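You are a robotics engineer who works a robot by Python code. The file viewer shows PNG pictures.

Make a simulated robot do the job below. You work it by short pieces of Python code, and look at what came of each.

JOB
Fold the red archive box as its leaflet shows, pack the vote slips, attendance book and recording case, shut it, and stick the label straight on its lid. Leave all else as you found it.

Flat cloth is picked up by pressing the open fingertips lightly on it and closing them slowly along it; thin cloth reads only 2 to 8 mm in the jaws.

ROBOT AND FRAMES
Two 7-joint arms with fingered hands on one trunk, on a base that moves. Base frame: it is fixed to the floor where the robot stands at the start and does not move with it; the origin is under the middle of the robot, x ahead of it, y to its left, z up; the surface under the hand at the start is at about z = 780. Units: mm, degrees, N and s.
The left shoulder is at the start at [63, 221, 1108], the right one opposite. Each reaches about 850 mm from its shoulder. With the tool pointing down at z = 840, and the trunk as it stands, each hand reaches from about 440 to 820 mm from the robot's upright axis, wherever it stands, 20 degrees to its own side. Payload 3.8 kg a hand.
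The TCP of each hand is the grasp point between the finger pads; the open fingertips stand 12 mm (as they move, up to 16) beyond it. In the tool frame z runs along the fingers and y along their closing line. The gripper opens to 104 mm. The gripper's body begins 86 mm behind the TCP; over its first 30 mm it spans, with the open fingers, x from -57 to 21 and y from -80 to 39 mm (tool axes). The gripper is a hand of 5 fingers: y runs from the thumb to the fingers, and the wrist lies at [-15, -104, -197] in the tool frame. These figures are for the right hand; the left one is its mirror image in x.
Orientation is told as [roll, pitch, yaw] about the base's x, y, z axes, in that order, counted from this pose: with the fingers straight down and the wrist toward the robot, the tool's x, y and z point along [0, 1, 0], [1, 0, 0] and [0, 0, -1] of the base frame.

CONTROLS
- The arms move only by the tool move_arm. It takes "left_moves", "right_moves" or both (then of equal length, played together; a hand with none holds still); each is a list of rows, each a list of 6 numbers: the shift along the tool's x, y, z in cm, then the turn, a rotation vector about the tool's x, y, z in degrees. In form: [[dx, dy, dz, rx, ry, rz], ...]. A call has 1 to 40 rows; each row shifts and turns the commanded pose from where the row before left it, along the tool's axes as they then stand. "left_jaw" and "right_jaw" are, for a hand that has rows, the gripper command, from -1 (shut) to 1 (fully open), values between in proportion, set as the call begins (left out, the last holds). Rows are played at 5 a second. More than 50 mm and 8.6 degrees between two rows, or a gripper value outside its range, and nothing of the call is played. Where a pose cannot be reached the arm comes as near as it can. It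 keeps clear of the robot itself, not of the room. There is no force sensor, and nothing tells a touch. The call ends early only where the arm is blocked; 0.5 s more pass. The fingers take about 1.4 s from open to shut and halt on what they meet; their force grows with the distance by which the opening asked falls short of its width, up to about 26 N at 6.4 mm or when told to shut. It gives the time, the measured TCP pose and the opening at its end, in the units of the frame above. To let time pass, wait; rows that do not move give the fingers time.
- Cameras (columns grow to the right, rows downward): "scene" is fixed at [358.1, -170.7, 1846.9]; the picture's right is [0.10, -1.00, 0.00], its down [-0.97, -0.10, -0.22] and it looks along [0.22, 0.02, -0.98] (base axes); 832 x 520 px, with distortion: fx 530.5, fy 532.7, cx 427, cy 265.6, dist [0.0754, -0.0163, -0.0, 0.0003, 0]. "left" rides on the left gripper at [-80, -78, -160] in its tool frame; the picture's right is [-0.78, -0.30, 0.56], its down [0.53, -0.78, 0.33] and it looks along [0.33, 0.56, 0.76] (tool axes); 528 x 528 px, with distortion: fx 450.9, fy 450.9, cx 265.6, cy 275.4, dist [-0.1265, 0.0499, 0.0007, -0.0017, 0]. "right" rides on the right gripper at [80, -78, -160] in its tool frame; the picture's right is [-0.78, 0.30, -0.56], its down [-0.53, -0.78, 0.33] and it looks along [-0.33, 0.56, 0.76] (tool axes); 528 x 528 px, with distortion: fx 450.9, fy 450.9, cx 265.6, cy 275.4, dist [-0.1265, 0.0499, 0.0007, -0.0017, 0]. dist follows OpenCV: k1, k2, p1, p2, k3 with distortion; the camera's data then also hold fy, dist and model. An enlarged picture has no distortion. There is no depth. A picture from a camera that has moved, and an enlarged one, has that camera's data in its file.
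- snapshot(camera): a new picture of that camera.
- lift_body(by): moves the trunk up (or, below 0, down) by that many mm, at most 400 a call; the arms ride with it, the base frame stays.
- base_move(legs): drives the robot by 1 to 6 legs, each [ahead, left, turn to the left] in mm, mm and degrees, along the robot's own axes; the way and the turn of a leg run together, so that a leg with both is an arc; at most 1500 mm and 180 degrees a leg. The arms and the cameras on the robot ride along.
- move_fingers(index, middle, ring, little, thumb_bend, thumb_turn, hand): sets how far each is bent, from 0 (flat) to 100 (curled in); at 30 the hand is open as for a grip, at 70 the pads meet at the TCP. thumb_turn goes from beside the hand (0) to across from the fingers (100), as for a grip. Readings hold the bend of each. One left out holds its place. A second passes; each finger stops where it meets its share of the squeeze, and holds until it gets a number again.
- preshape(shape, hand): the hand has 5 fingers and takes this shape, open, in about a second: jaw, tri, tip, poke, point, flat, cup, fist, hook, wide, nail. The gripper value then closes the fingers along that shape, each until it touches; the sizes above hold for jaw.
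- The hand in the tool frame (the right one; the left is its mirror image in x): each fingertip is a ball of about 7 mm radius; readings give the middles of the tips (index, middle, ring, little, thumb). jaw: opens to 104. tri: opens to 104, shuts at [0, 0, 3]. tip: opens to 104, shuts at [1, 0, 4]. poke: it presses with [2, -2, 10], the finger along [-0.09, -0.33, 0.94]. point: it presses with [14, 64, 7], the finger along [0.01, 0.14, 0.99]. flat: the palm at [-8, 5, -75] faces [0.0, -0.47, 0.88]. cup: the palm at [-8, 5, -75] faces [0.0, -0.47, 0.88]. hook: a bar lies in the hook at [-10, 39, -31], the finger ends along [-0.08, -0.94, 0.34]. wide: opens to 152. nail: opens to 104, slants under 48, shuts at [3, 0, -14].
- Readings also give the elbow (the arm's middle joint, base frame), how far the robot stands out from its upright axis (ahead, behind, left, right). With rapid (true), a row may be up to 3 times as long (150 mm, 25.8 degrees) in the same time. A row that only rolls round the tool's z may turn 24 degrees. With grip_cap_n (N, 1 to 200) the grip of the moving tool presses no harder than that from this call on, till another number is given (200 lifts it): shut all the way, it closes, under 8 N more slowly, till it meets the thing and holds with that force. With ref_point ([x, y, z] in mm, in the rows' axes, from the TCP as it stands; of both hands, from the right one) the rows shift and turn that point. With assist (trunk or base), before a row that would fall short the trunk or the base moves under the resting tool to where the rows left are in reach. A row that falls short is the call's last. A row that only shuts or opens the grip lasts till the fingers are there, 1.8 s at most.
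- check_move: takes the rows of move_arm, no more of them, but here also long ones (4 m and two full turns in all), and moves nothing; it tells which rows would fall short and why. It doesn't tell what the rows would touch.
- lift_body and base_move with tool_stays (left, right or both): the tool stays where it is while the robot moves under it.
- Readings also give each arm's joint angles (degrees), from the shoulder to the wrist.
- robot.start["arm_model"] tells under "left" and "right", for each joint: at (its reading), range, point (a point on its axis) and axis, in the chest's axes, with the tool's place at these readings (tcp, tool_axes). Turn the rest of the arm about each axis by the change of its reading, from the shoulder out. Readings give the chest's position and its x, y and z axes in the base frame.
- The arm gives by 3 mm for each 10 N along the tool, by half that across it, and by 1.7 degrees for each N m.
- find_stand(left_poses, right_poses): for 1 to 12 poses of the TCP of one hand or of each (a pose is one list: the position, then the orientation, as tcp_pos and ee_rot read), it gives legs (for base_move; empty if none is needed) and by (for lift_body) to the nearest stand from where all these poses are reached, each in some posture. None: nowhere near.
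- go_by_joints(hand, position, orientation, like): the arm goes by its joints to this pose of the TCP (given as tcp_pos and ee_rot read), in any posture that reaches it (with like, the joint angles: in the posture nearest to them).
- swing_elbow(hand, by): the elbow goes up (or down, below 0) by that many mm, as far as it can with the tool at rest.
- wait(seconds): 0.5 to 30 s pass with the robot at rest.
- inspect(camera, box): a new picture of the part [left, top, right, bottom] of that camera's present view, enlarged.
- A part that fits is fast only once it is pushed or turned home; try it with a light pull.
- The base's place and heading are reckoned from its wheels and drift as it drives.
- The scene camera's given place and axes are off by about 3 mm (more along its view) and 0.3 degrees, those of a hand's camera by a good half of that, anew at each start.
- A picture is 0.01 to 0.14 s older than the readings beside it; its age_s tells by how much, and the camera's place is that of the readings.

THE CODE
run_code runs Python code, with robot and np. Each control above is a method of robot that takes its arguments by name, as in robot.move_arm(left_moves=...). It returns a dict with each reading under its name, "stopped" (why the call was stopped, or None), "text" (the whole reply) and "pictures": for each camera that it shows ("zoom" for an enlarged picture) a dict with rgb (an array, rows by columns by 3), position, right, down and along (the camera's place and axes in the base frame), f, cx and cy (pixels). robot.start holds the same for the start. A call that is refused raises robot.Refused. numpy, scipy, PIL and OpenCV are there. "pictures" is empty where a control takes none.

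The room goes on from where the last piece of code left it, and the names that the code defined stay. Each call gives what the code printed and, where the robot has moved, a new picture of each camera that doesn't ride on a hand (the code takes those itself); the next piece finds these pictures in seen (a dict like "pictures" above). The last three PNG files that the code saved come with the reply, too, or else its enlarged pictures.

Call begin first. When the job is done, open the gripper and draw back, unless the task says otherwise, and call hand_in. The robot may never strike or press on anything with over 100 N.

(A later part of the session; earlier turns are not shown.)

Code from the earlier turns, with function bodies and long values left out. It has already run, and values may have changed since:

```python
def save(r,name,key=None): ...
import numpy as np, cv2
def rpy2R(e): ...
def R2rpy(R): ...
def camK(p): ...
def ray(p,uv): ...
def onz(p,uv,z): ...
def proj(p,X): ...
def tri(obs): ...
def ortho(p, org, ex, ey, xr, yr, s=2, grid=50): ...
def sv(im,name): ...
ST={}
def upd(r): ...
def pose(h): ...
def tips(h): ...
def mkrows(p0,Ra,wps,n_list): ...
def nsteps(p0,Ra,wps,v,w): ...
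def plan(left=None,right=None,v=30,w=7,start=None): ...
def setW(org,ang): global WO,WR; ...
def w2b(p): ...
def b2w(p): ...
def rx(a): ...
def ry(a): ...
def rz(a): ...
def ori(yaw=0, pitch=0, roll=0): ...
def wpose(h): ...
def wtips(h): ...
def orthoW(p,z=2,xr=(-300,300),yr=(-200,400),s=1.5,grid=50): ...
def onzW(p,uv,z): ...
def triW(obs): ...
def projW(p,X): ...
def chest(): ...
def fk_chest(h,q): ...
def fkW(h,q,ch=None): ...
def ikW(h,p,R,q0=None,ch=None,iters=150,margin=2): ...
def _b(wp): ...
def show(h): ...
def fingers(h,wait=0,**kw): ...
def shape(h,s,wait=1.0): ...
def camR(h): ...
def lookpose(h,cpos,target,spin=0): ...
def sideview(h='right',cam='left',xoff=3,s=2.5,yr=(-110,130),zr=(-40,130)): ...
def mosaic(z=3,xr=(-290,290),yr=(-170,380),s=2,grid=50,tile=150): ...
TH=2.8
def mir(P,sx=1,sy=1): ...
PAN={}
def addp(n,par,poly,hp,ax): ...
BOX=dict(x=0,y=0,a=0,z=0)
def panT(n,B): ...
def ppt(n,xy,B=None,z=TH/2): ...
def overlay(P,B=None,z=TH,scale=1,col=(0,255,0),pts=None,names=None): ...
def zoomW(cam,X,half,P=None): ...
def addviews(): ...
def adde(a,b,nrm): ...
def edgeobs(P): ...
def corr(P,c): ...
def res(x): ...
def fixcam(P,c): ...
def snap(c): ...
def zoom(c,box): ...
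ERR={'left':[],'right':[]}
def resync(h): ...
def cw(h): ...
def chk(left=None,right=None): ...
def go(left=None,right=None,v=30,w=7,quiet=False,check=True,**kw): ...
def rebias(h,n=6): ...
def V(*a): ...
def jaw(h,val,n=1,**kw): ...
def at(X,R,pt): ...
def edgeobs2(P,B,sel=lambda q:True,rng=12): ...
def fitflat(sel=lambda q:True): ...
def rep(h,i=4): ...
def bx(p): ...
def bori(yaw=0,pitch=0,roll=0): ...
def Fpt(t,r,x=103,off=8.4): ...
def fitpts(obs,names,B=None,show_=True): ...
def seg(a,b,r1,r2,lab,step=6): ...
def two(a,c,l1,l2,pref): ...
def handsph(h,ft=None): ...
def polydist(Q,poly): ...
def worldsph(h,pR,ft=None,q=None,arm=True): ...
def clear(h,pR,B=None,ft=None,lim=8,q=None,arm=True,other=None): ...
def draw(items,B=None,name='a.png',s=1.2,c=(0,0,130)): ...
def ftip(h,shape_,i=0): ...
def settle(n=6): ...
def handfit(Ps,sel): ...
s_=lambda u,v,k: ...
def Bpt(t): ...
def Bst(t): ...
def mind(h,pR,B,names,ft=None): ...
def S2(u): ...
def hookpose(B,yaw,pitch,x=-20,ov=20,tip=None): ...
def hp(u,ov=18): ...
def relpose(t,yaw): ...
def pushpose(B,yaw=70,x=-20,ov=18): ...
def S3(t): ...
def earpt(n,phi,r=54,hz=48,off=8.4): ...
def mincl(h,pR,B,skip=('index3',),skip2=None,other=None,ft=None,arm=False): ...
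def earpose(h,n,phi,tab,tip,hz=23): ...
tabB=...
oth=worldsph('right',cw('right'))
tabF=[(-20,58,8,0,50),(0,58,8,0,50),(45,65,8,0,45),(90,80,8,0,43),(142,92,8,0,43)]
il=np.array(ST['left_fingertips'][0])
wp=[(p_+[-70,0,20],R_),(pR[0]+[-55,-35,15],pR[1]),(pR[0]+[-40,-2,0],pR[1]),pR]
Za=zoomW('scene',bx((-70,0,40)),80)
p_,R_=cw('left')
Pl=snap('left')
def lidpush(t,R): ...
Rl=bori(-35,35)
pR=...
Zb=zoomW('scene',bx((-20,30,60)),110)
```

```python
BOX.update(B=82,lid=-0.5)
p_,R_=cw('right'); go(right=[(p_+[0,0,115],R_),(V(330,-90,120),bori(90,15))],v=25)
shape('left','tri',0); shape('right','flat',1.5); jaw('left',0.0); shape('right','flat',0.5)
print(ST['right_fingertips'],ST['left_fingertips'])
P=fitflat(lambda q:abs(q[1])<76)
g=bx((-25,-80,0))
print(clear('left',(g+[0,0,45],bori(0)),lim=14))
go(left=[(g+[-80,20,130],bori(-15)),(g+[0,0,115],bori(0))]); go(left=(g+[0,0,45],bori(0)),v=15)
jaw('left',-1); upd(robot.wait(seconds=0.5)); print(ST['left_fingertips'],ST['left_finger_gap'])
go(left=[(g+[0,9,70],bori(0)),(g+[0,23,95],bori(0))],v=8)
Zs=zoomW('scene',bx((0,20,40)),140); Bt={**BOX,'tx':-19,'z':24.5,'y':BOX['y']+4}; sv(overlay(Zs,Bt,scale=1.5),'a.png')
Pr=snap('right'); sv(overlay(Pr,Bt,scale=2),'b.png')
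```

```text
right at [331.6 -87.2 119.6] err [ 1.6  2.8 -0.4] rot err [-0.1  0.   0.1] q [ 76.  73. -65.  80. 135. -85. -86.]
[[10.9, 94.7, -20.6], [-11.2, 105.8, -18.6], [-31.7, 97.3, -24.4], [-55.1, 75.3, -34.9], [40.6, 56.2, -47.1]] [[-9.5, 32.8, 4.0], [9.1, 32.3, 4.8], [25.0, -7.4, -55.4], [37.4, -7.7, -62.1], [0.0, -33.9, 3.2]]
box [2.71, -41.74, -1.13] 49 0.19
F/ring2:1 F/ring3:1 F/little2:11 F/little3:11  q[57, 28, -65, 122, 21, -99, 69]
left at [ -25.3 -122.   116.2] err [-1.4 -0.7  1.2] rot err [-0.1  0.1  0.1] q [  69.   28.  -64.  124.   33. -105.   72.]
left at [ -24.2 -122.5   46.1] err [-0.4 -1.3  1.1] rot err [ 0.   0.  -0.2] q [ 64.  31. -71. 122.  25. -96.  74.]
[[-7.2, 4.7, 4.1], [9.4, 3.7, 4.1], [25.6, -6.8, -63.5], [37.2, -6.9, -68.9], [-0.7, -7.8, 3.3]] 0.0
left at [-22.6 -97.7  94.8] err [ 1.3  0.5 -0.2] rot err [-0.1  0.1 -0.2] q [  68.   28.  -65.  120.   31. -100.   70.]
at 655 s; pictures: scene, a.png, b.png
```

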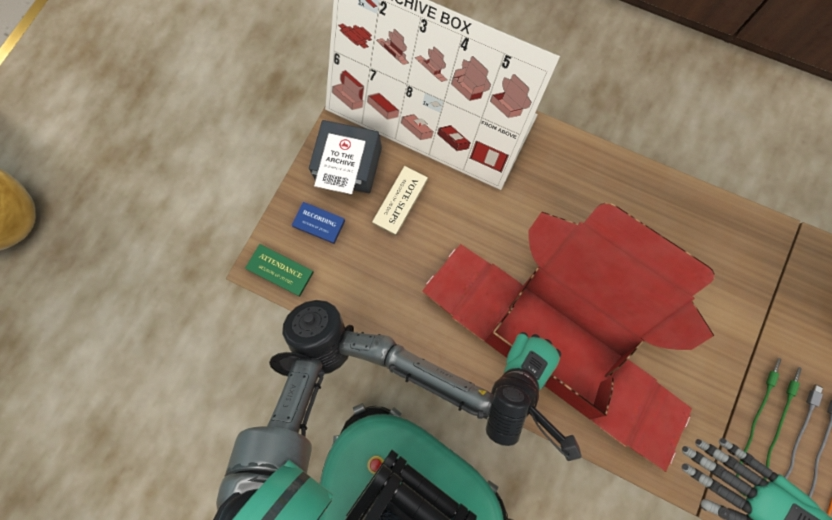

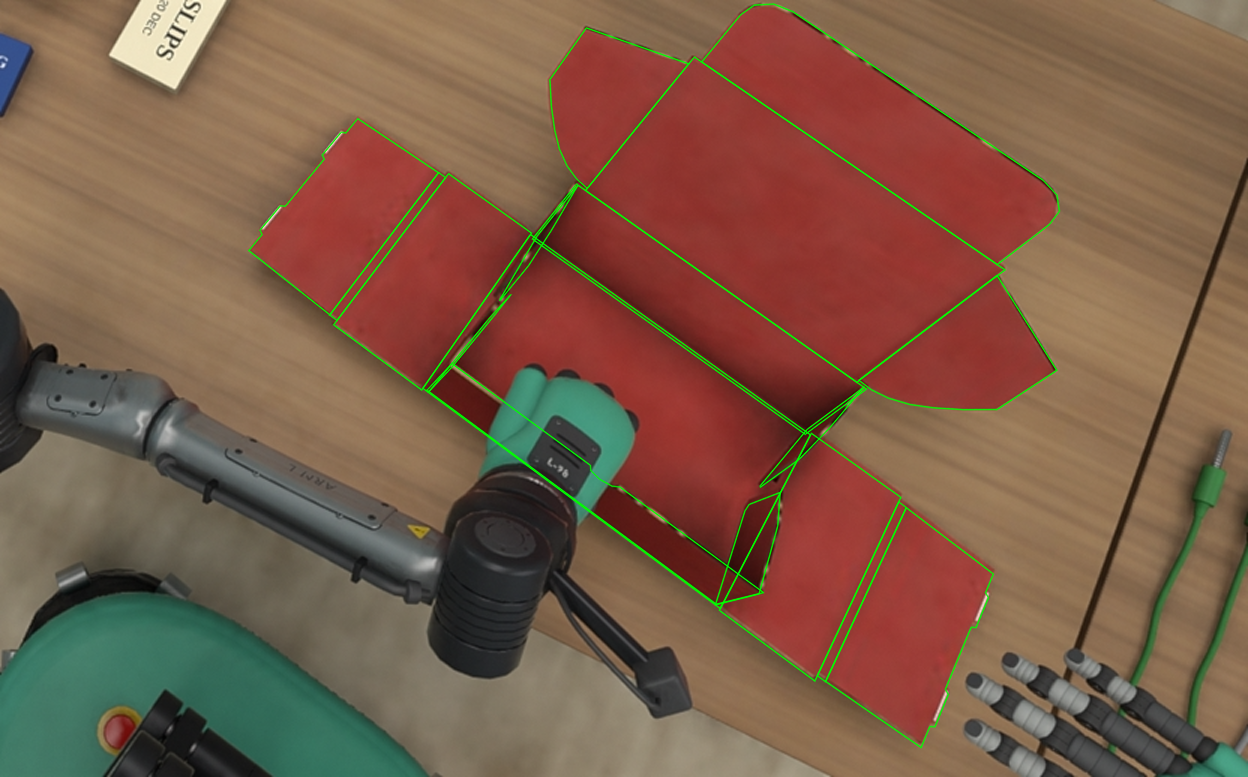

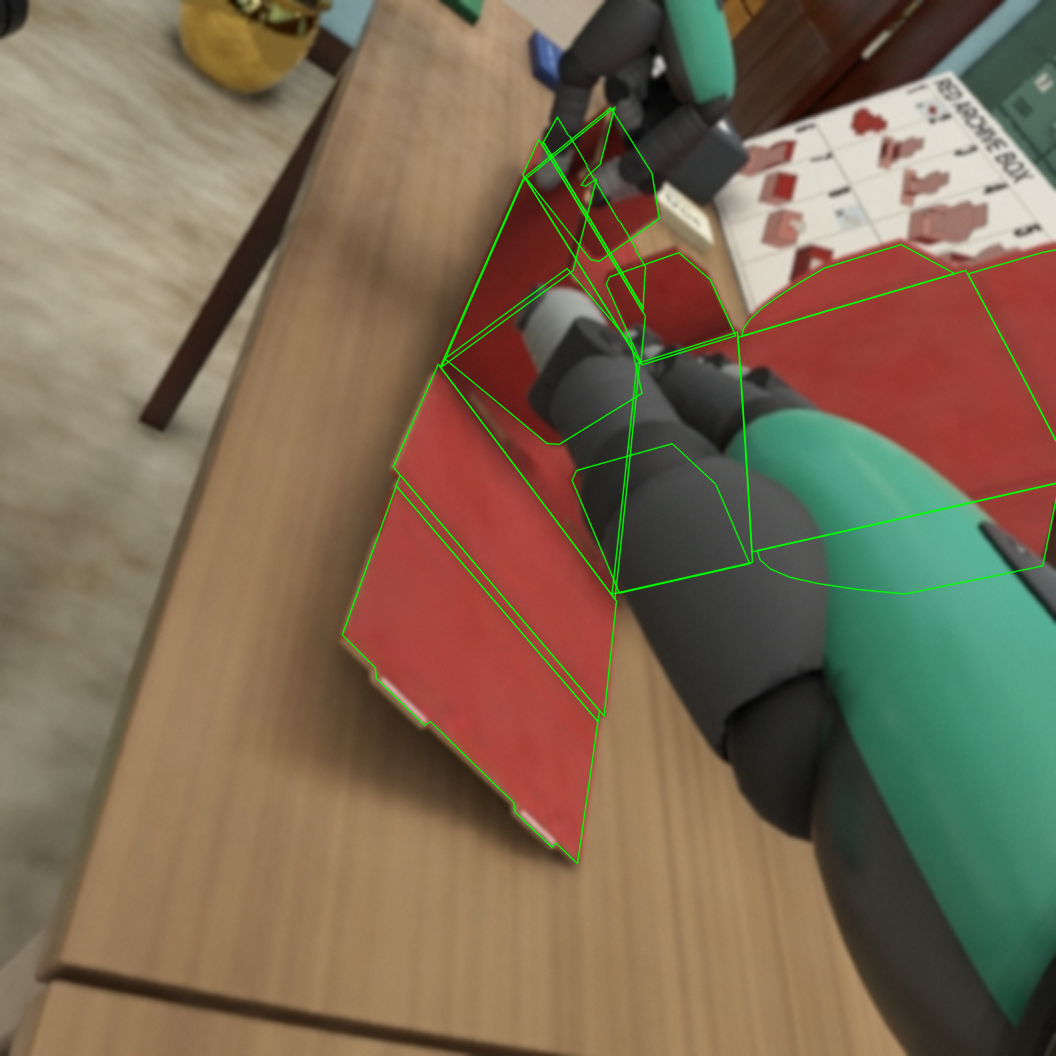

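```python
ir=np.array(ST['right_fingertips'][0]); im_=np.array(ST['right_fingertips'][1]); print(ir,im_)
Rs=bori(90,24)
wp=[at((300,-82,40),Rs,im_),at((290,-82,11),Rs,im_),at((232,-82,11),Rs,im_)]
for w_ in wp: print(clear('right',w_,Bt,lim=10))
go(right=wp[:2],v=20); go(right=wp[2],v=10)
go(left=[(g+[0,9,70],bori(0)),(g+[0,1,46],bori(0))],v=8)
jaw('left',0.0); upd(robot.wait(seconds=0.5))
go(left=[(g+[0,1,120],bori(0))],v=15)
shape('left','jaw',1.0); jaw('left',0.1)
Zs=zoomW('scene',bx((0,20,40)),140); sv(overlay(Zs,{**BOX,'SR':5},scale=1.5),'a.png')
```

```text
[ 11.2  94.2 -22.3] [-11.2 105.8 -18.6]
  q[64, 61, -69, 48, 143, -92, -115]
table/index3:3 table/middle3:4 table/little3:6 table/ring3:6 table/index2:9 table/thumb2:10 table/thumb3:10  q[62, 58, -70, 45, 143, -91, -117]
IR/ring2:-6 IR/middle1:-3 IR/middle2:-3 IR/ring1:-3 IR/little3:0 IR/little2:1 IR/ring3:3 table/index3:3 table/middle3:4  q[60, 62, -70, 61, 145, -80, -112]
right at [378.  -93.3 -48.5] err [-0.8  1.6  0.5] rot err [-0.  -0.1  0.1] q [  61.   57.  -67.   44.  141.  -91. -117.]
right at [320.3 -94.1 -50.3] err [-0.6  0.8 -1.3] rot err [-0.  -0.2  0.1] q [  60.   61.  -70.   60.  144.  -80. -111.]
left at [ -24.1 -119.6   48.3] err [-0.2  0.7  2.3] rot err [ 0.1  0.1 -0.2] q [ 63.  31. -70. 122.  25. -97.  74.]
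left at [ -23.  -122.2  120.8] err [ 0.8 -2.   0.8] rot err [-0.1  0.  -0.3] q [  70.   28.  -64.  124.   34. -105.   72.]
at 669 s; pictures: scene, a.png
```

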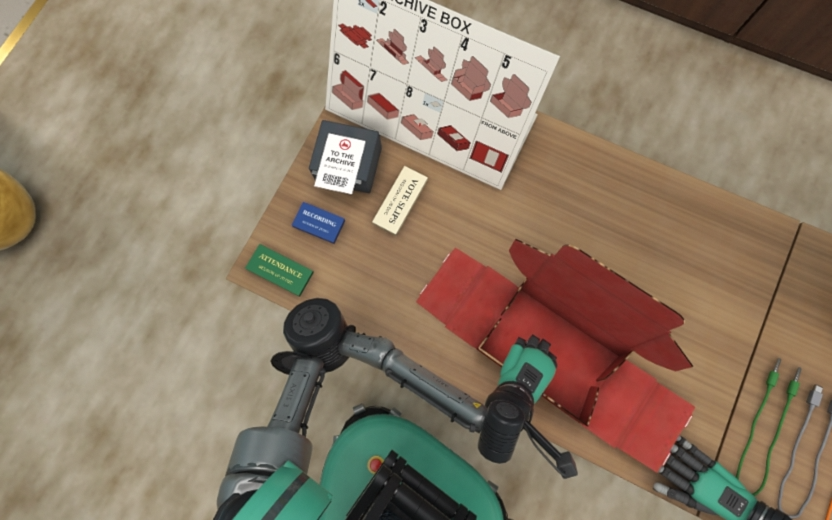

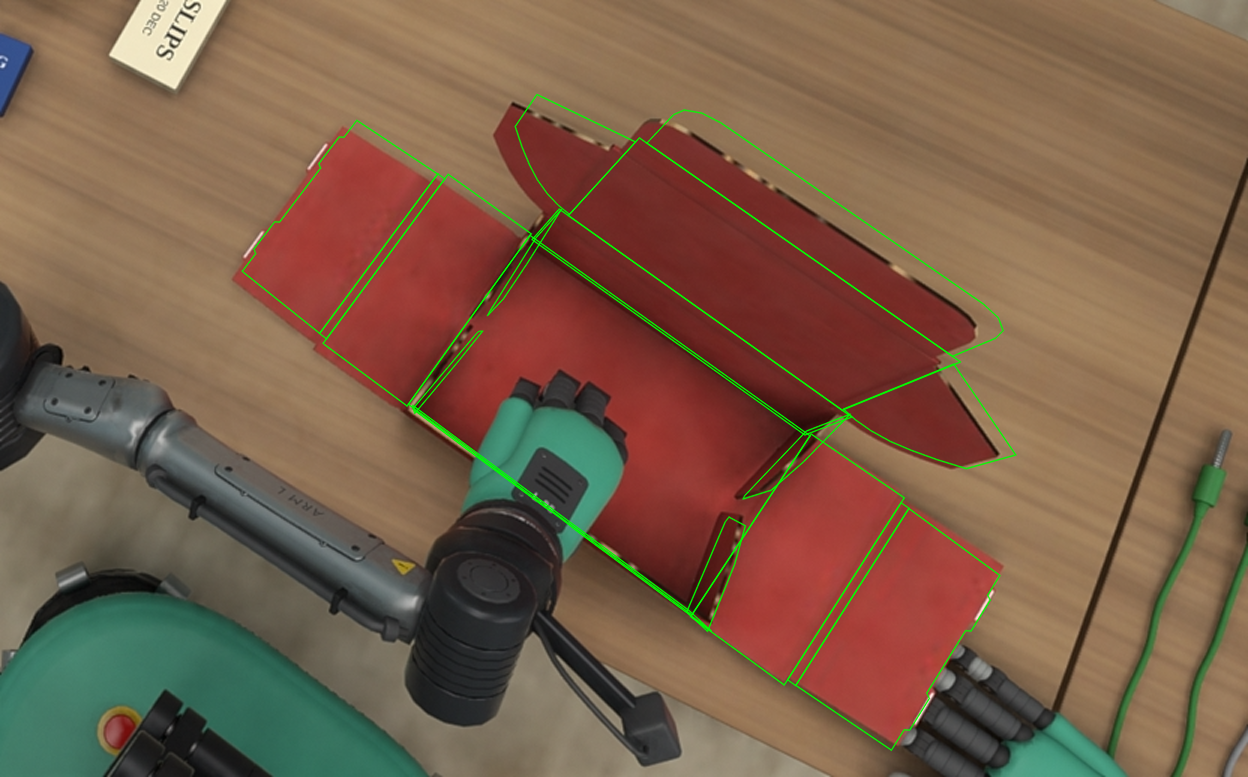

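```python
BOX['x']-=3; BOX['y']-=2
go(left=[(bx((-50,-30,125)),bori(-45)),(bx((-50,-12,120)),bori(-90))]); go(left=(bx((-50,-12,30)),bori(-90)),v=20); go(left=(bx((-50,-12,7.5)),bori(-90)),v=5)
P=fitflat(lambda q:q[0]<0 and abs(q[1])<76)
oth=worldsph('left',cw('left'))
def SS(s,psi,side='R'): return {**BOX,'S'+side:s,'P'+side:psi/2,'I'+side:psi/2}
def sidept(s,psi,r,y,side='R',off=7):
    sx=1 if side=='R' else -1
    return ppt('I'+side,(sx*(199+r),y),SS(s,psi,side),-off)
ptab=[(10,5,33,-40,24),(20,15,33,-34,24),(35,18,35,-25,24),(50,20,38,-15,22),(65,20,40,-12,20),(80,20,42,-12,16),(90,25,44,-12,10),(90,50,46,-12,0),(90,70,48,-12,-8),(90,90,50,-12,-15),(90,105,50,-12,-22)]
for s,psi,r_,y,pi in ptab:
    X=sidept(s,psi,r_,y); print(s,psi,X,clear('right',at(X,bori(90,pi),im_),SS(s,psi),other=oth,lim=8))
sv(overlay(zoomW('scene',bx((40,0,40)),110),SS(10,3),scale=1.5),'a.png')
```

```text
left at [-49.1 -54.6 120.8] err [1.4 0.1 0.8] rot err [ 0.2 -0.2 -0.3] q [ 73.  32. -54.  90.  91. -82. -42.]
left at [-48.8 -56.2  30.8] err [ 1.7 -1.4  0.8] rot err [ 0.2 -0.1 -0.3] q [ 66.  32. -58.  88.  87. -74. -49.]
left at [-49.2 -56.4  14.2] err [ 1.4 -1.6  6.7] rot err [ 0.3 -0.2 -0.3] q [ 64.  32. -58.  86.  86. -72. -50.]
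box [-2.7, -44.49, 0.18] 20 0.05
10 5 [229.2 -83.8  15.9] IR/middle2:-9 IR/ring2:-7 IR/middle3:-6 IR/middle1:-5 IR/ring3:-3 IR/index2:-2 IR/index3:0 IR/ring1:3 IR/little3:6  q[60, 61, -70, 60, 143, -81, -111]
20 15 [223.1 -77.8  41.4] IR/middle3:-2 IR/middle2:0 IR/middle1:4 IR/ring3:4 IR/ring2:6  q[62, 63, -70, 64, 143, -80, -108]
35 18 [209.1 -68.8  70.8] IR/middle3:-1 IR/middle2:6 IR/ring3:7  q[65, 63, -69, 68, 143, -80, -103]
50 20 [187.9 -58.9  95.9] IR/middle3:-1  q[69, 64, -69, 73, 140, -78, -96]
65 20 [161.2 -56.  113.1] IR/middle3:-1  q[71, 64, -69, 78, 137, -75, -90]
80 20 [130.4 -56.1 122.8] IR/middle3:0  q[75, 64, -70, 85, 132, -72, -82]
90 25 [104.3 -56.2 124.4] IR/middle3:0  q[79, 62, -72, 90, 124, -71, -73]
90 50 [ 84.2 -56.2 116.5] IR/middle3:0  q[84, 59, -74, 94, 114, -73, -61]
90 70 [ 70.9 -56.3 104.3] IR/middle3:1  q[88, 55, -76, 95, 106, -76, -53]
90 90 [ 62.3 -56.3  87.7] IR/middle3:1 IR/index3:7 IR/ring3:8  q[90, 52, -78, 96, 100, -79, -48]
90 105 [ 61.3 -56.3  73.8] IR/middle3:1 IR/index3:6 IR/ring3:7  q[92, 48, -80, 96, 95, -83, -43]
at 675 s; pictures: scene, a.png
```

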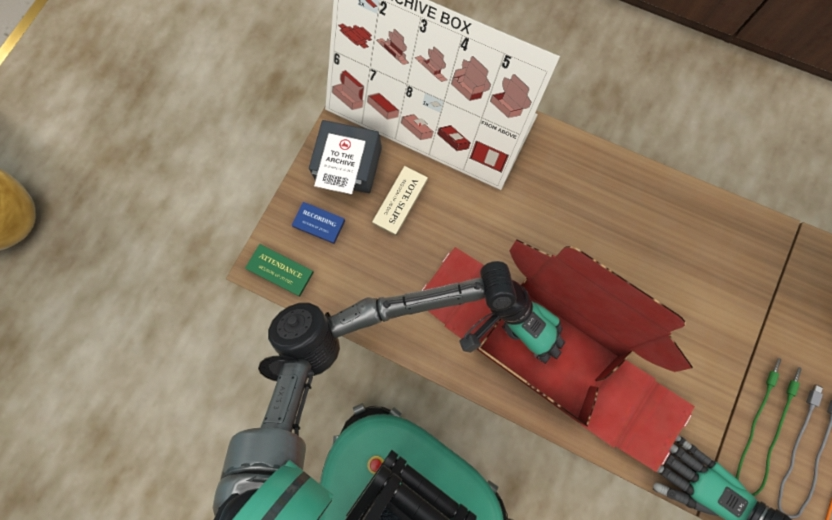

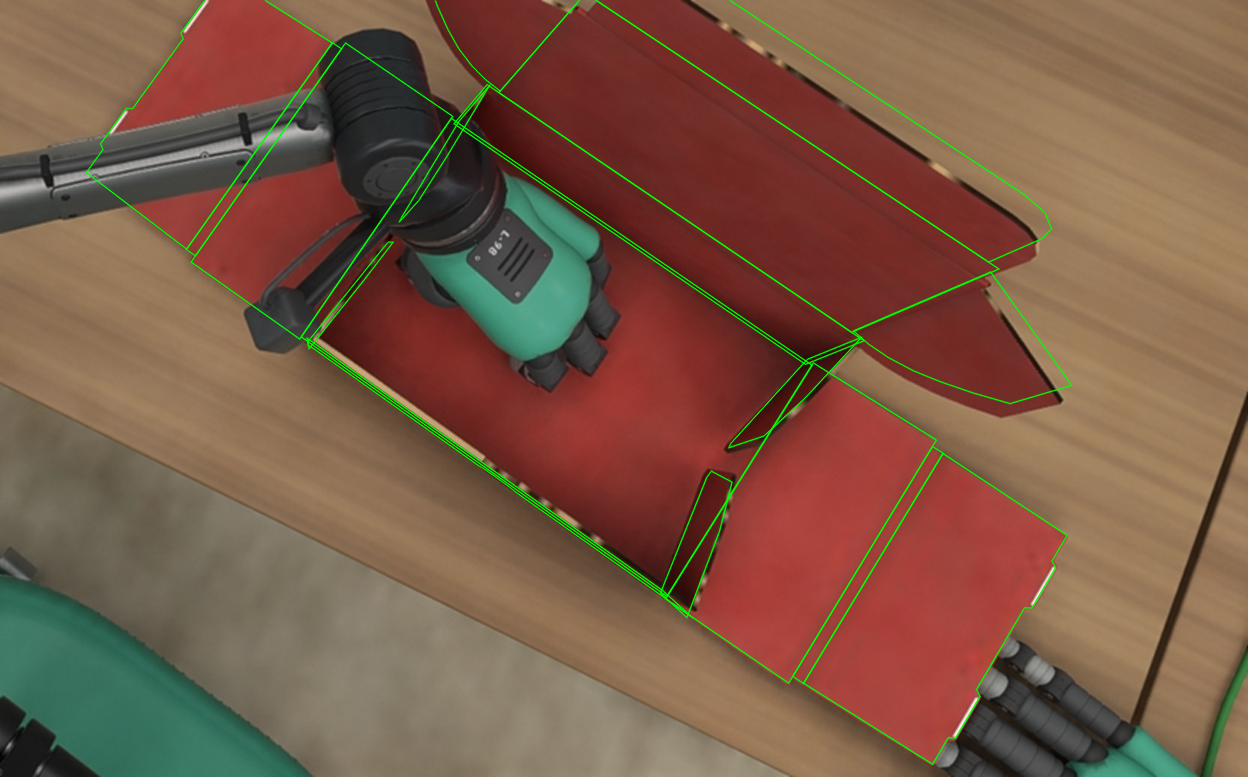

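```python
BOX.update(B=84.7,F=84.5)
def panpan(a,b,B):
    poly=PAN[a]['poly']; pts=np.vstack([np.linspace(p,q,15) for p,q in zip(poly,np.roll(poly,-1,0))]); X=ppt(a,pts,B)
    R,t=panT(b,B); Q=(X-t)@R; return round((np.hypot(polydist(Q[:,:2],PAN[b]['poly']),Q[:,2]-TH/2)).min()-TH/2,1)
print([(s,panpan('IR','DR',SS(s,18)),panpan('SR','DR',SS(s,18))) for s in (50,60,65,70,75,80,85,90)])
def sp(row,side='R',tip=None):
    s,psi,r_,y,pi=row; return at(sidept(s,psi,r_,y,side),bori(90 if side=='R' else -90,pi),im_ if tip is None else tip)
go(right=[sp(r_) for r_ in ptab[:5]],v=8); rep('right',1)
sv(overlay(zoomW('scene',bx((90,0,60)),80),SS(65,20),z=1.4,scale=1.5),'a.png')
sv(overlay(snap('right'),SS(65,20),z=1.4,scale=1.5),'b.png')
sv(overlay(snap('left'),SS(65,20),z=1.4,scale=1.5),'c.png')
```

```text
[(50, np.float64(27.2), np.float64(42.9)), (60, np.float64(4.8), np.float64(30.5)), (65, np.float64(3.9), np.float64(24.5)), (70, np.float64(3.9), np.float64(18.9)), (75, np.float64(4.4), np.float64(13.5)), (80, np.float64(4.9), np.float64(9.0)), (85, np.float64(5.6), np.float64(5.8)), (90, np.float64(6.7), np.float64(3.7))]
right at [254.3 -64.6  60.5] err [0.1 2.3 1.1] rot err [ 0.1 -0.2  0. ] q [ 72.  64. -70.  78. 137. -75. -90.]
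[ 0.1  2.3  1.1  0.1 -0.2  0. ] [161.8 -53.8 114.8] [-11.3, 105.4, -19.7]
at 680 s; pictures: scene, a.png, b.png, c.png
```

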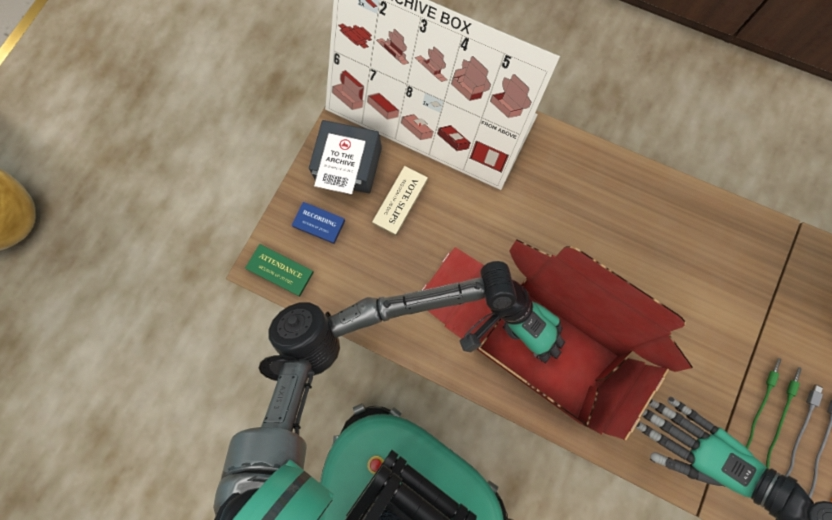

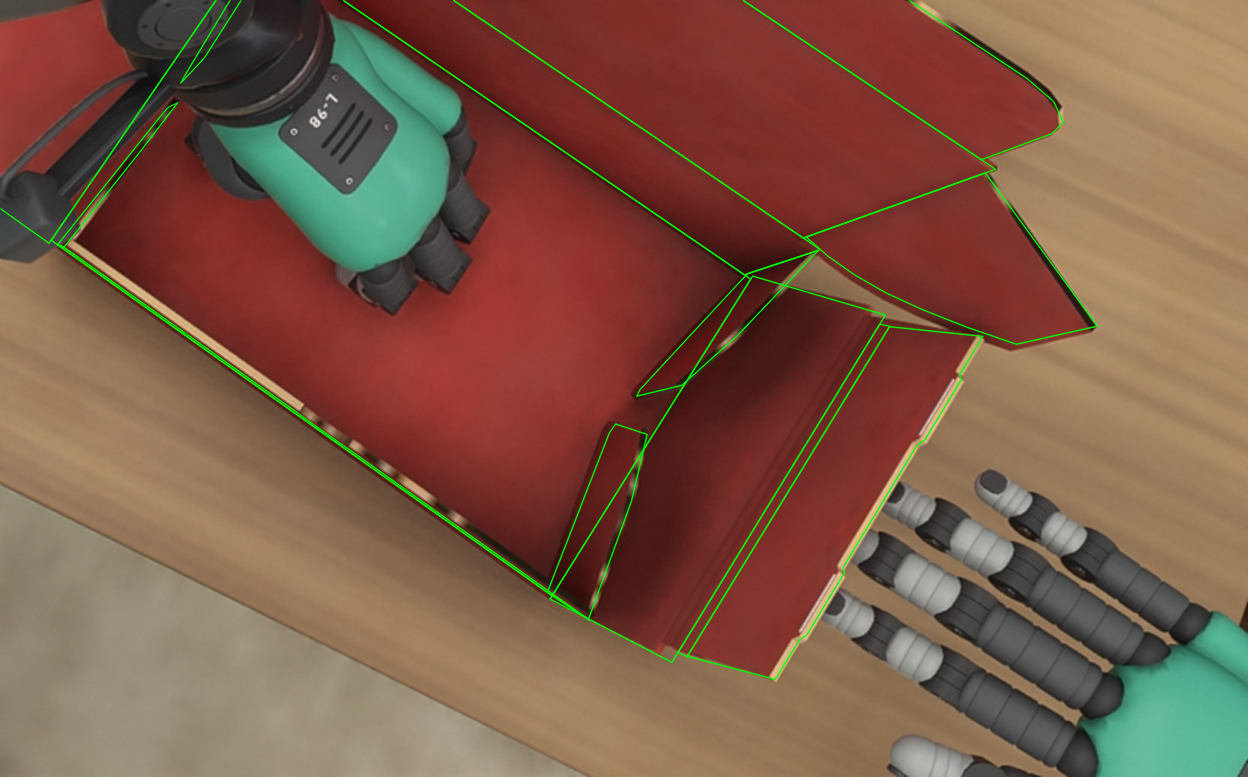

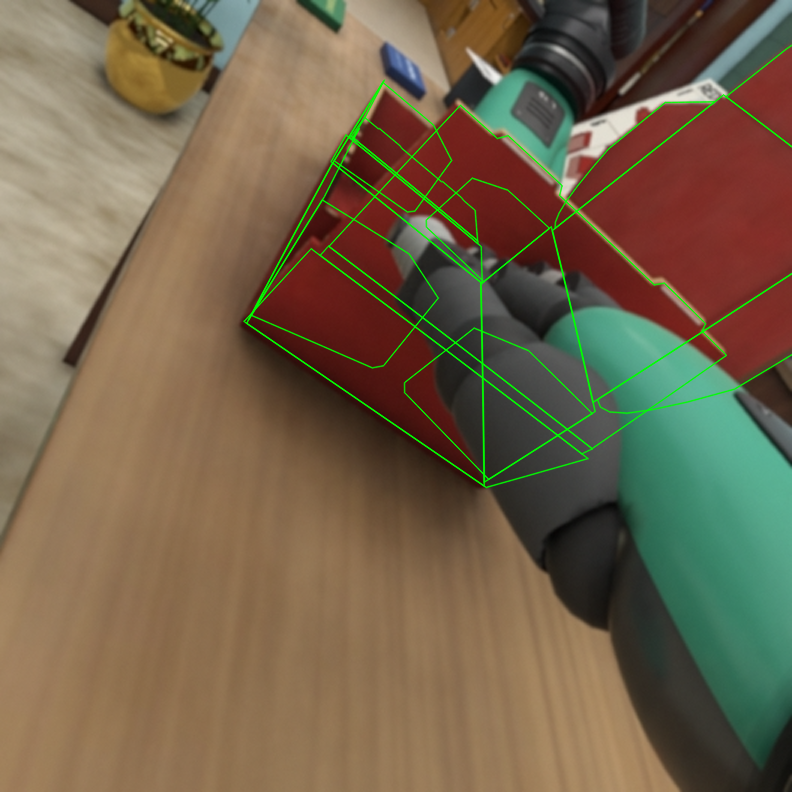

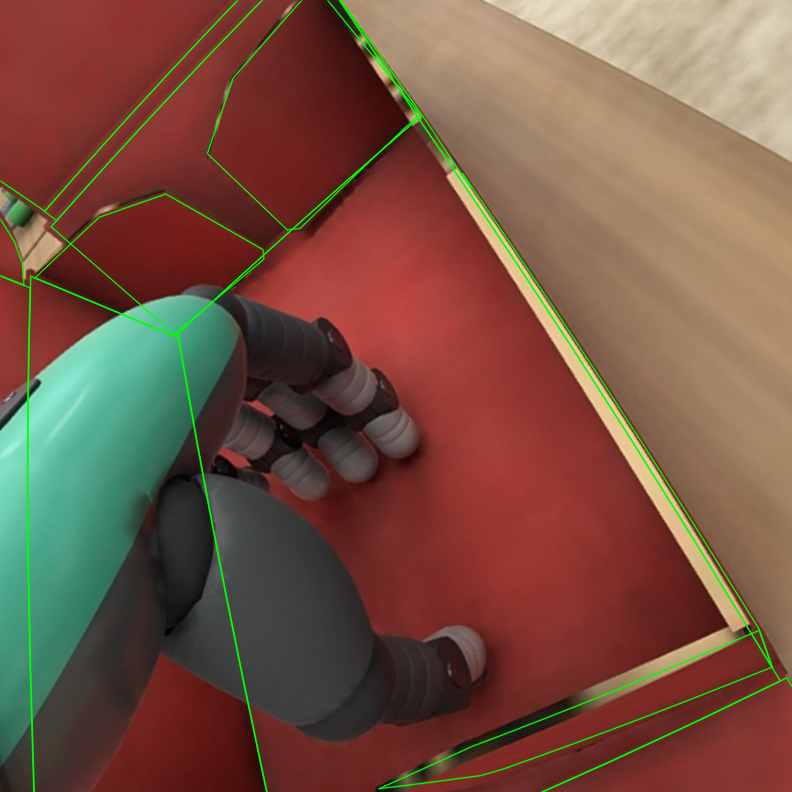

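```python
go(right=[sp(r_) for r_ in ptab[5:7]],v=8); rep('right',1)
sv(overlay(zoomW('scene',bx((90,0,60)),80),SS(90,25),z=1.4,scale=1.3),'a.png')
go(right=[sp(r_) for r_ in ptab[7:9]],v=6); rep('right',1)
sv(overlay(zoomW('scene',bx((90,0,60)),80),SS(90,70),z=1.4,scale=1.3),'b.png')
Pr=snap('right'); sv(overlay(Pr,SS(90,70),z=1.4,scale=2,names=['SR','PR','IR','F']),'c.png')
```

```text
right at [205.8 -65.4  89.9] err [0.5 1.7 2.2] rot err [-0.1 -0.1 -0.1] q [ 79.  62. -71.  89. 124. -71. -72.]
[ 0.5  1.7  2.2 -0.1 -0.1 -0.1] [105.1 -54.9 125.3] [-10.5, 105.3, -17.6]
right at [177.4 -64.6 103.1] err [-0.8  2.6  2.5] rot err [-0.1 -0.1 -0. ] q [ 89.  55. -77.  95. 107. -76. -53.]
[-0.8  2.6  2.5 -0.1 -0.1 -0. ] [ 69.1 -54.8 108.1] [-10.0, 106.5, -20.2]
at 684 s; pictures: scene, a.png, b.png, c.png
```

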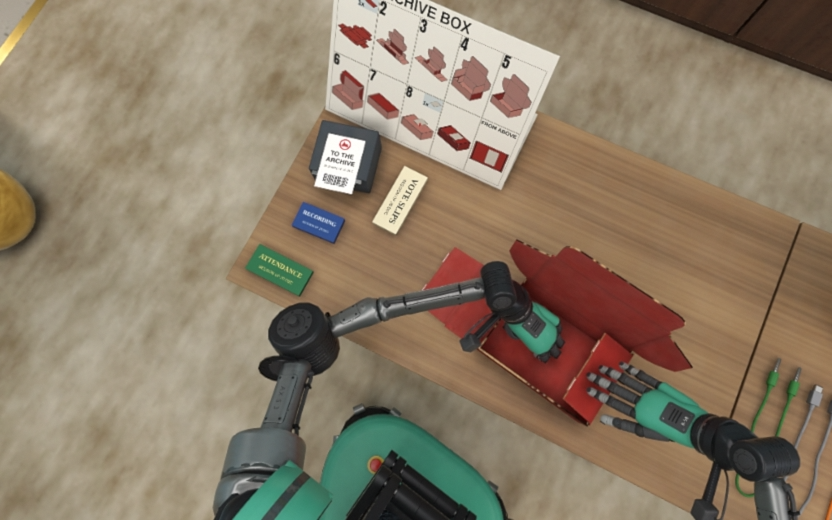

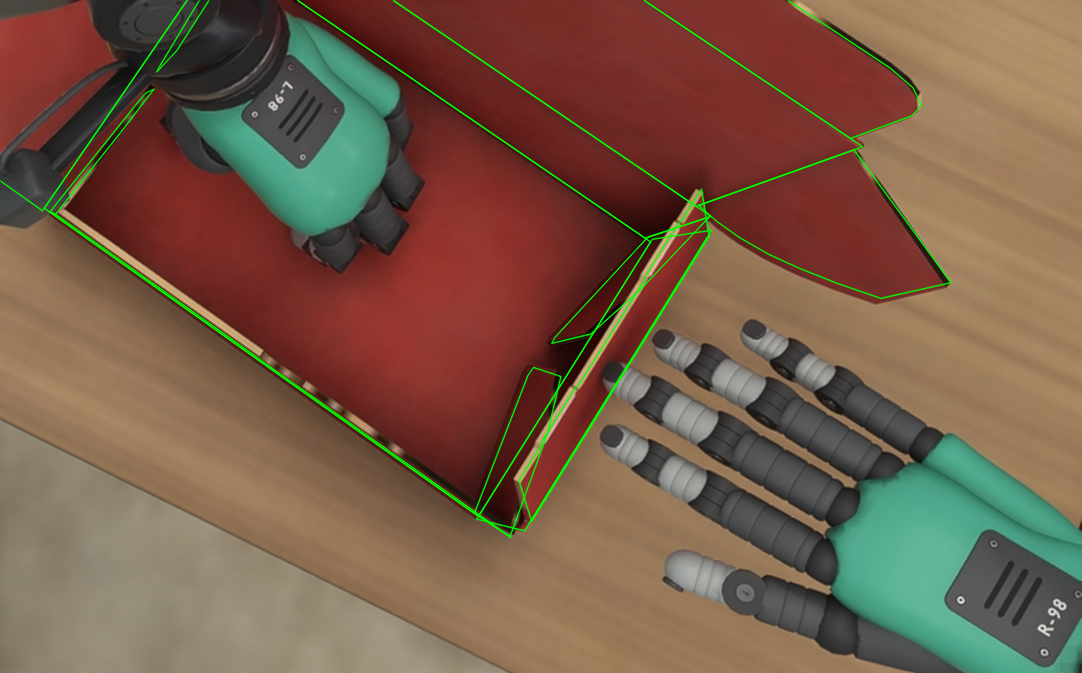

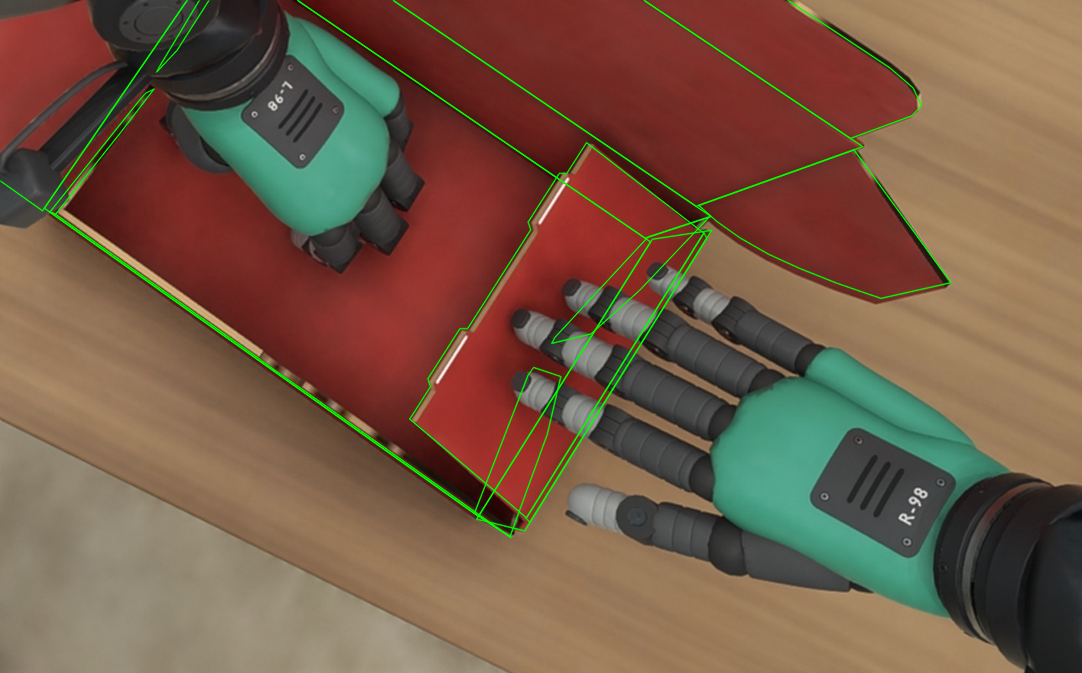

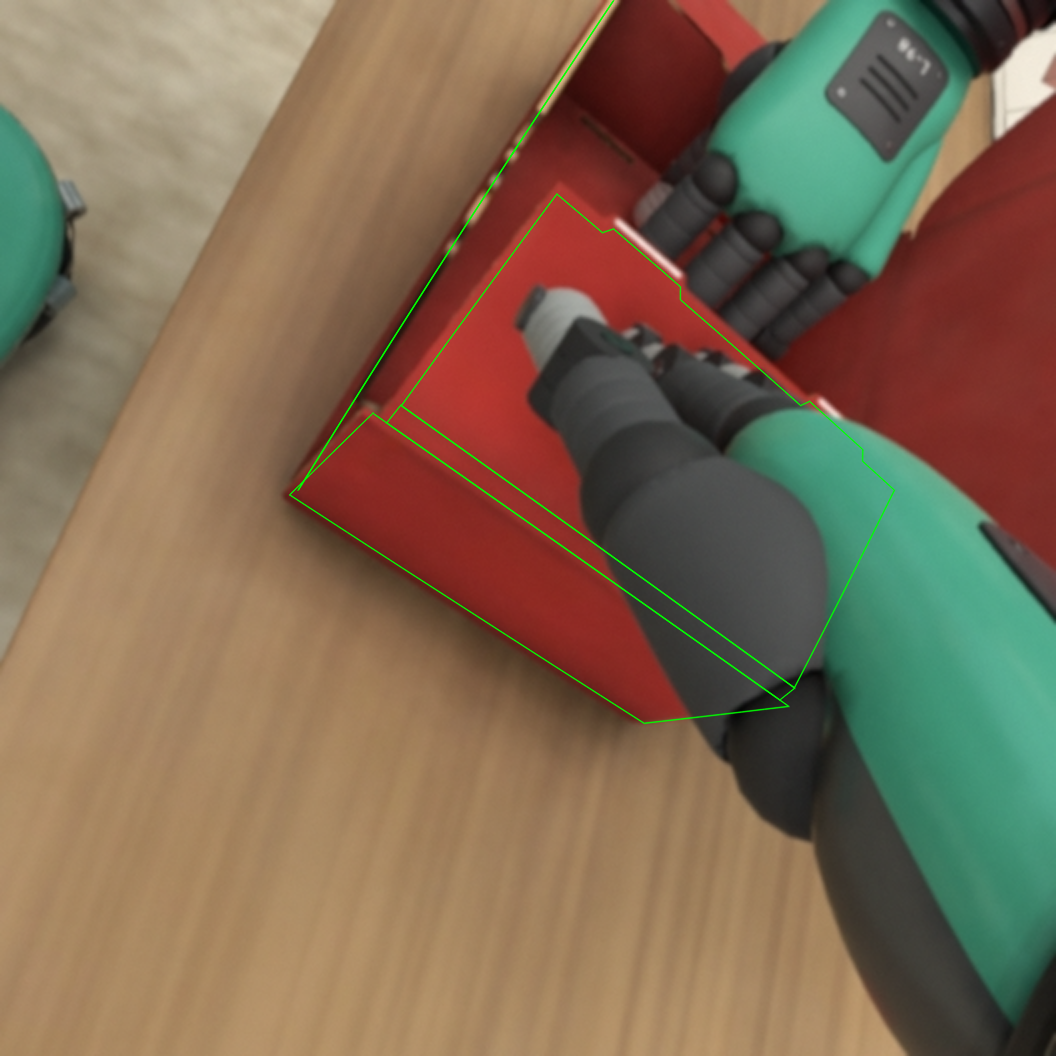

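```python
go(right=sp((90,85,53,-8,-10)),v=6)
for i in range(2): fingers('right',thumb_turn=100,thumb_bend=30,wait=0.5)
print(ST['right_fingertips'])
MID={0:(-11,106,-19),10:(-10,92,-8),20:(-11,75,1),30:(-11,59,4),40:(-11,46,4),50:(-11,33.6,3.5),60:(-11,20,3.7),70:(-11,7,4.3)}
def mid(b): 
    k=sorted(MID); return np.array([np.interp(b,k,[MID[x][i] for x in k]) for i in range(3)])
for b in (6,12,18,24,30):
    go(right=sp((90,85,53,-8,-10+b/3*0.5),tip=mid(b-3)),v=6,quiet=True)
    fingers('right',index=b,middle=b,ring=b,little=b); print(b,ST['right_fingertips'][1],wtips('right')[1])
go(right=sp((90,88,52,-8,-3),tip=mid(30)),v=6)
print(wtips('right'))
sv(overlay(zoomW('scene',bx((90,0,60)),80),SS(90,88),z=1.4,scale=1.3),'b.png')
Pr=snap('right'); sv(overlay(Pr,SS(90,88),z=1.4,scale=2,names=['SR','PR','IR','F']),'c.png')
```

```text
right at [168.6 -60.5  93.6] err [0.8 2.6 1.1] rot err [0.2 0.3 0.1] q [ 89.  53. -78.  94. 104. -76. -52.]
[[10.9, 91.2, -18.5], [-11.7, 107.4, -20.4], [-31.7, 97.3, -24.4], [-53.5, 72.7, -32.3], [0.5, -59.9, 1.9]]
6 [-11.8, 101.0, -12.9] [ 59.  -48.4  90.3]
12 [-10.7, 91.6, -6.1] [ 61.2 -50.2  91.1]
18 [-11.1, 82.3, -0.8] [ 61.1 -50.1  92.3]
24 [-10.0, 72.9, 1.6] [ 59.2 -52.5  92.8]
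30 [-11.0, 60.6, 4.9] [ 63.2 -50.7  91.8]
right at [120.7 -60.7  97.3] err [1.3 2.4 0.7] rot err [ 0.1 -0.1 -0. ] q [ 88.  50. -77.  94. 107. -71. -50.]
[[ 62.5 -67.1  91.3]
 [ 60.6 -50.3  89.2]
 [ 60.6 -33.4  93.9]
 [ 65.  -14.4 112.2]
 [180.6 -61.1  98.7]]
at 699 s; pictures: scene, b.png, c.png
```

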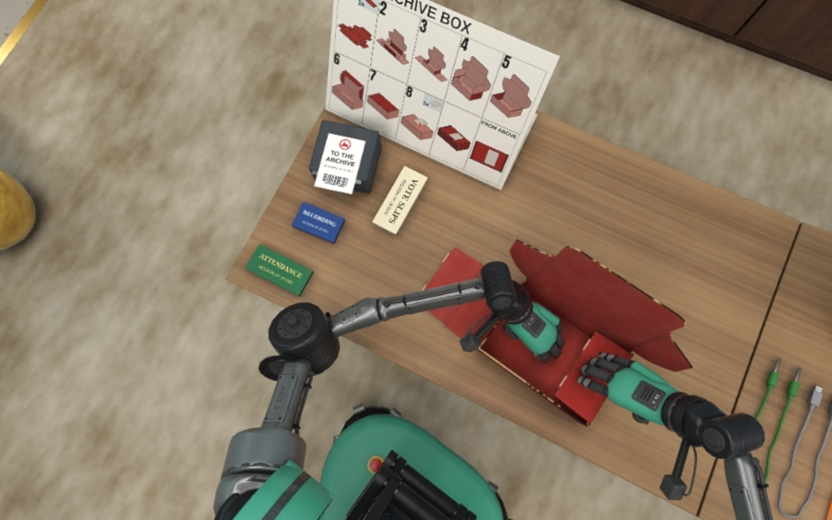

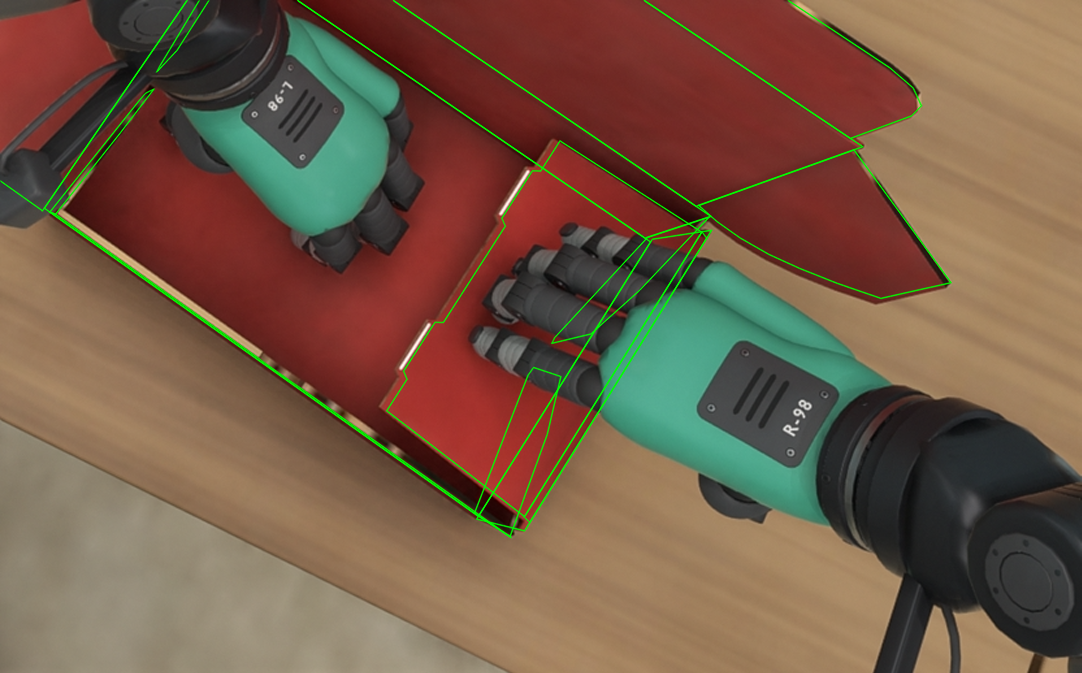

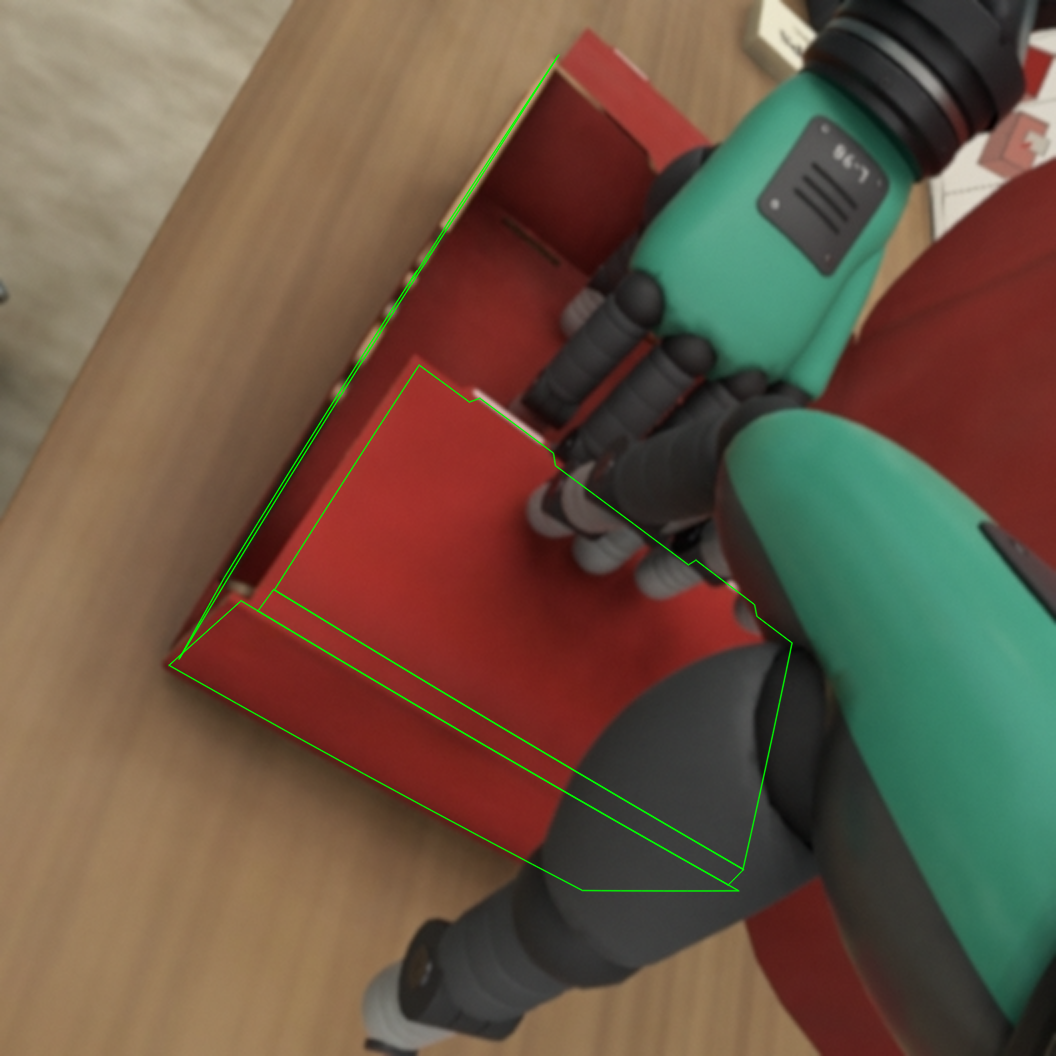

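```python
ERR['right']=[np.r_[0.5,2.2,1.0,0,0,0]]; rebias('right',1)
r=upd(robot.preshape(hand='right',shape='jaw')); print(ST['right_fingertips'])
def rollpose(psi,r_,pi,tx,side='R',y=-8):
    sx=1 if side=='R' else -1; h='right' if side=='R' else 'left'
    P_=sidept(90,psi,r_,y,side); Pb=(P_-bx((0,0,0)))@rz(BOX['a'])
    d=(tx-sx*Pb[0])/np.cos(np.radians(pi)); op=float(np.clip(d-14.6,0,104))
    return at(P_,bori(90*sx,pi),V(-11*sx,op/2+7.3,4)),op
def rollstep(h,psi,r_,pi,tx,side='R',**kw):
    pR,op=rollpose(psi,r_,pi,tx,side)
    go(**{h:pR},v=7,quiet=True,check=False); jaw(h,op/52-1,**kw)
    T=(wtips(h)-bx((0,0,0)))@rz(BOX['a']); print(psi,'op %.0f'%op,ST[h+'_finger_gap'],'mid',T[1],'thumb',T[4],'err',ERR[h][-1][:3])
for psi,r_,pi,tx in((92,52,0,168),(97,52,3,156),(102,52,6,145),(107,52,8,136),(113,52,8,129)):
    rollstep('right',psi,r_,pi,tx)
sv(overlay(zoomW('scene',bx((90,0,60)),80),SS(90,113),z=1.4,scale=1.3),'b.png')
Pr=snap('right'); sv(overlay(Pr,SS(90,113),z=1.4,scale=2,names=['SR','PR','IR','F']),'c.png')
sv(overlay(snap('left'),SS(90,113),z=1.4,scale=1.5),'a.png')
```

```text
right bias [0.5 2.2 1.  0.  0.  0. ] sd [0. 0. 0. 0. 0. 0.]
[[6.2, 58.4, 2.9], [-10.7, 58.6, 4.1], [-27.5, 60.1, 0.2], [-44.1, 56.8, -19.2], [0.5, -59.9, 1.9]]
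92 op 91 92.0 mid [56.1 -8.7 86.3] thumb [166.7 -20.   86.4] err [-2.1 -1.1 -0.7]
97 op 80 77.5 mid [62.7 -9.7 80.4] thumb [151.2 -20.2  75.8] err [-0.7 -0.8 -0.5]
102 op 69 70.4 mid [64.  -9.4 75.2] thumb [146.6 -20.2  67.4] err [ 1.  -1.4 -0.8]
107 op 60 61.1 mid [62.2 -9.1 72.4] thumb [137.8 -19.4  61.1] err [-0.2  0.3  0.6]
113 op 52 38.5 mid [71.8 -9.6 65.5] thumb [124.7 -20.3  58.7] err [-0.7 -0.7  0.9]
at 712 s; pictures: scene, b.png, c.png, a.png
```

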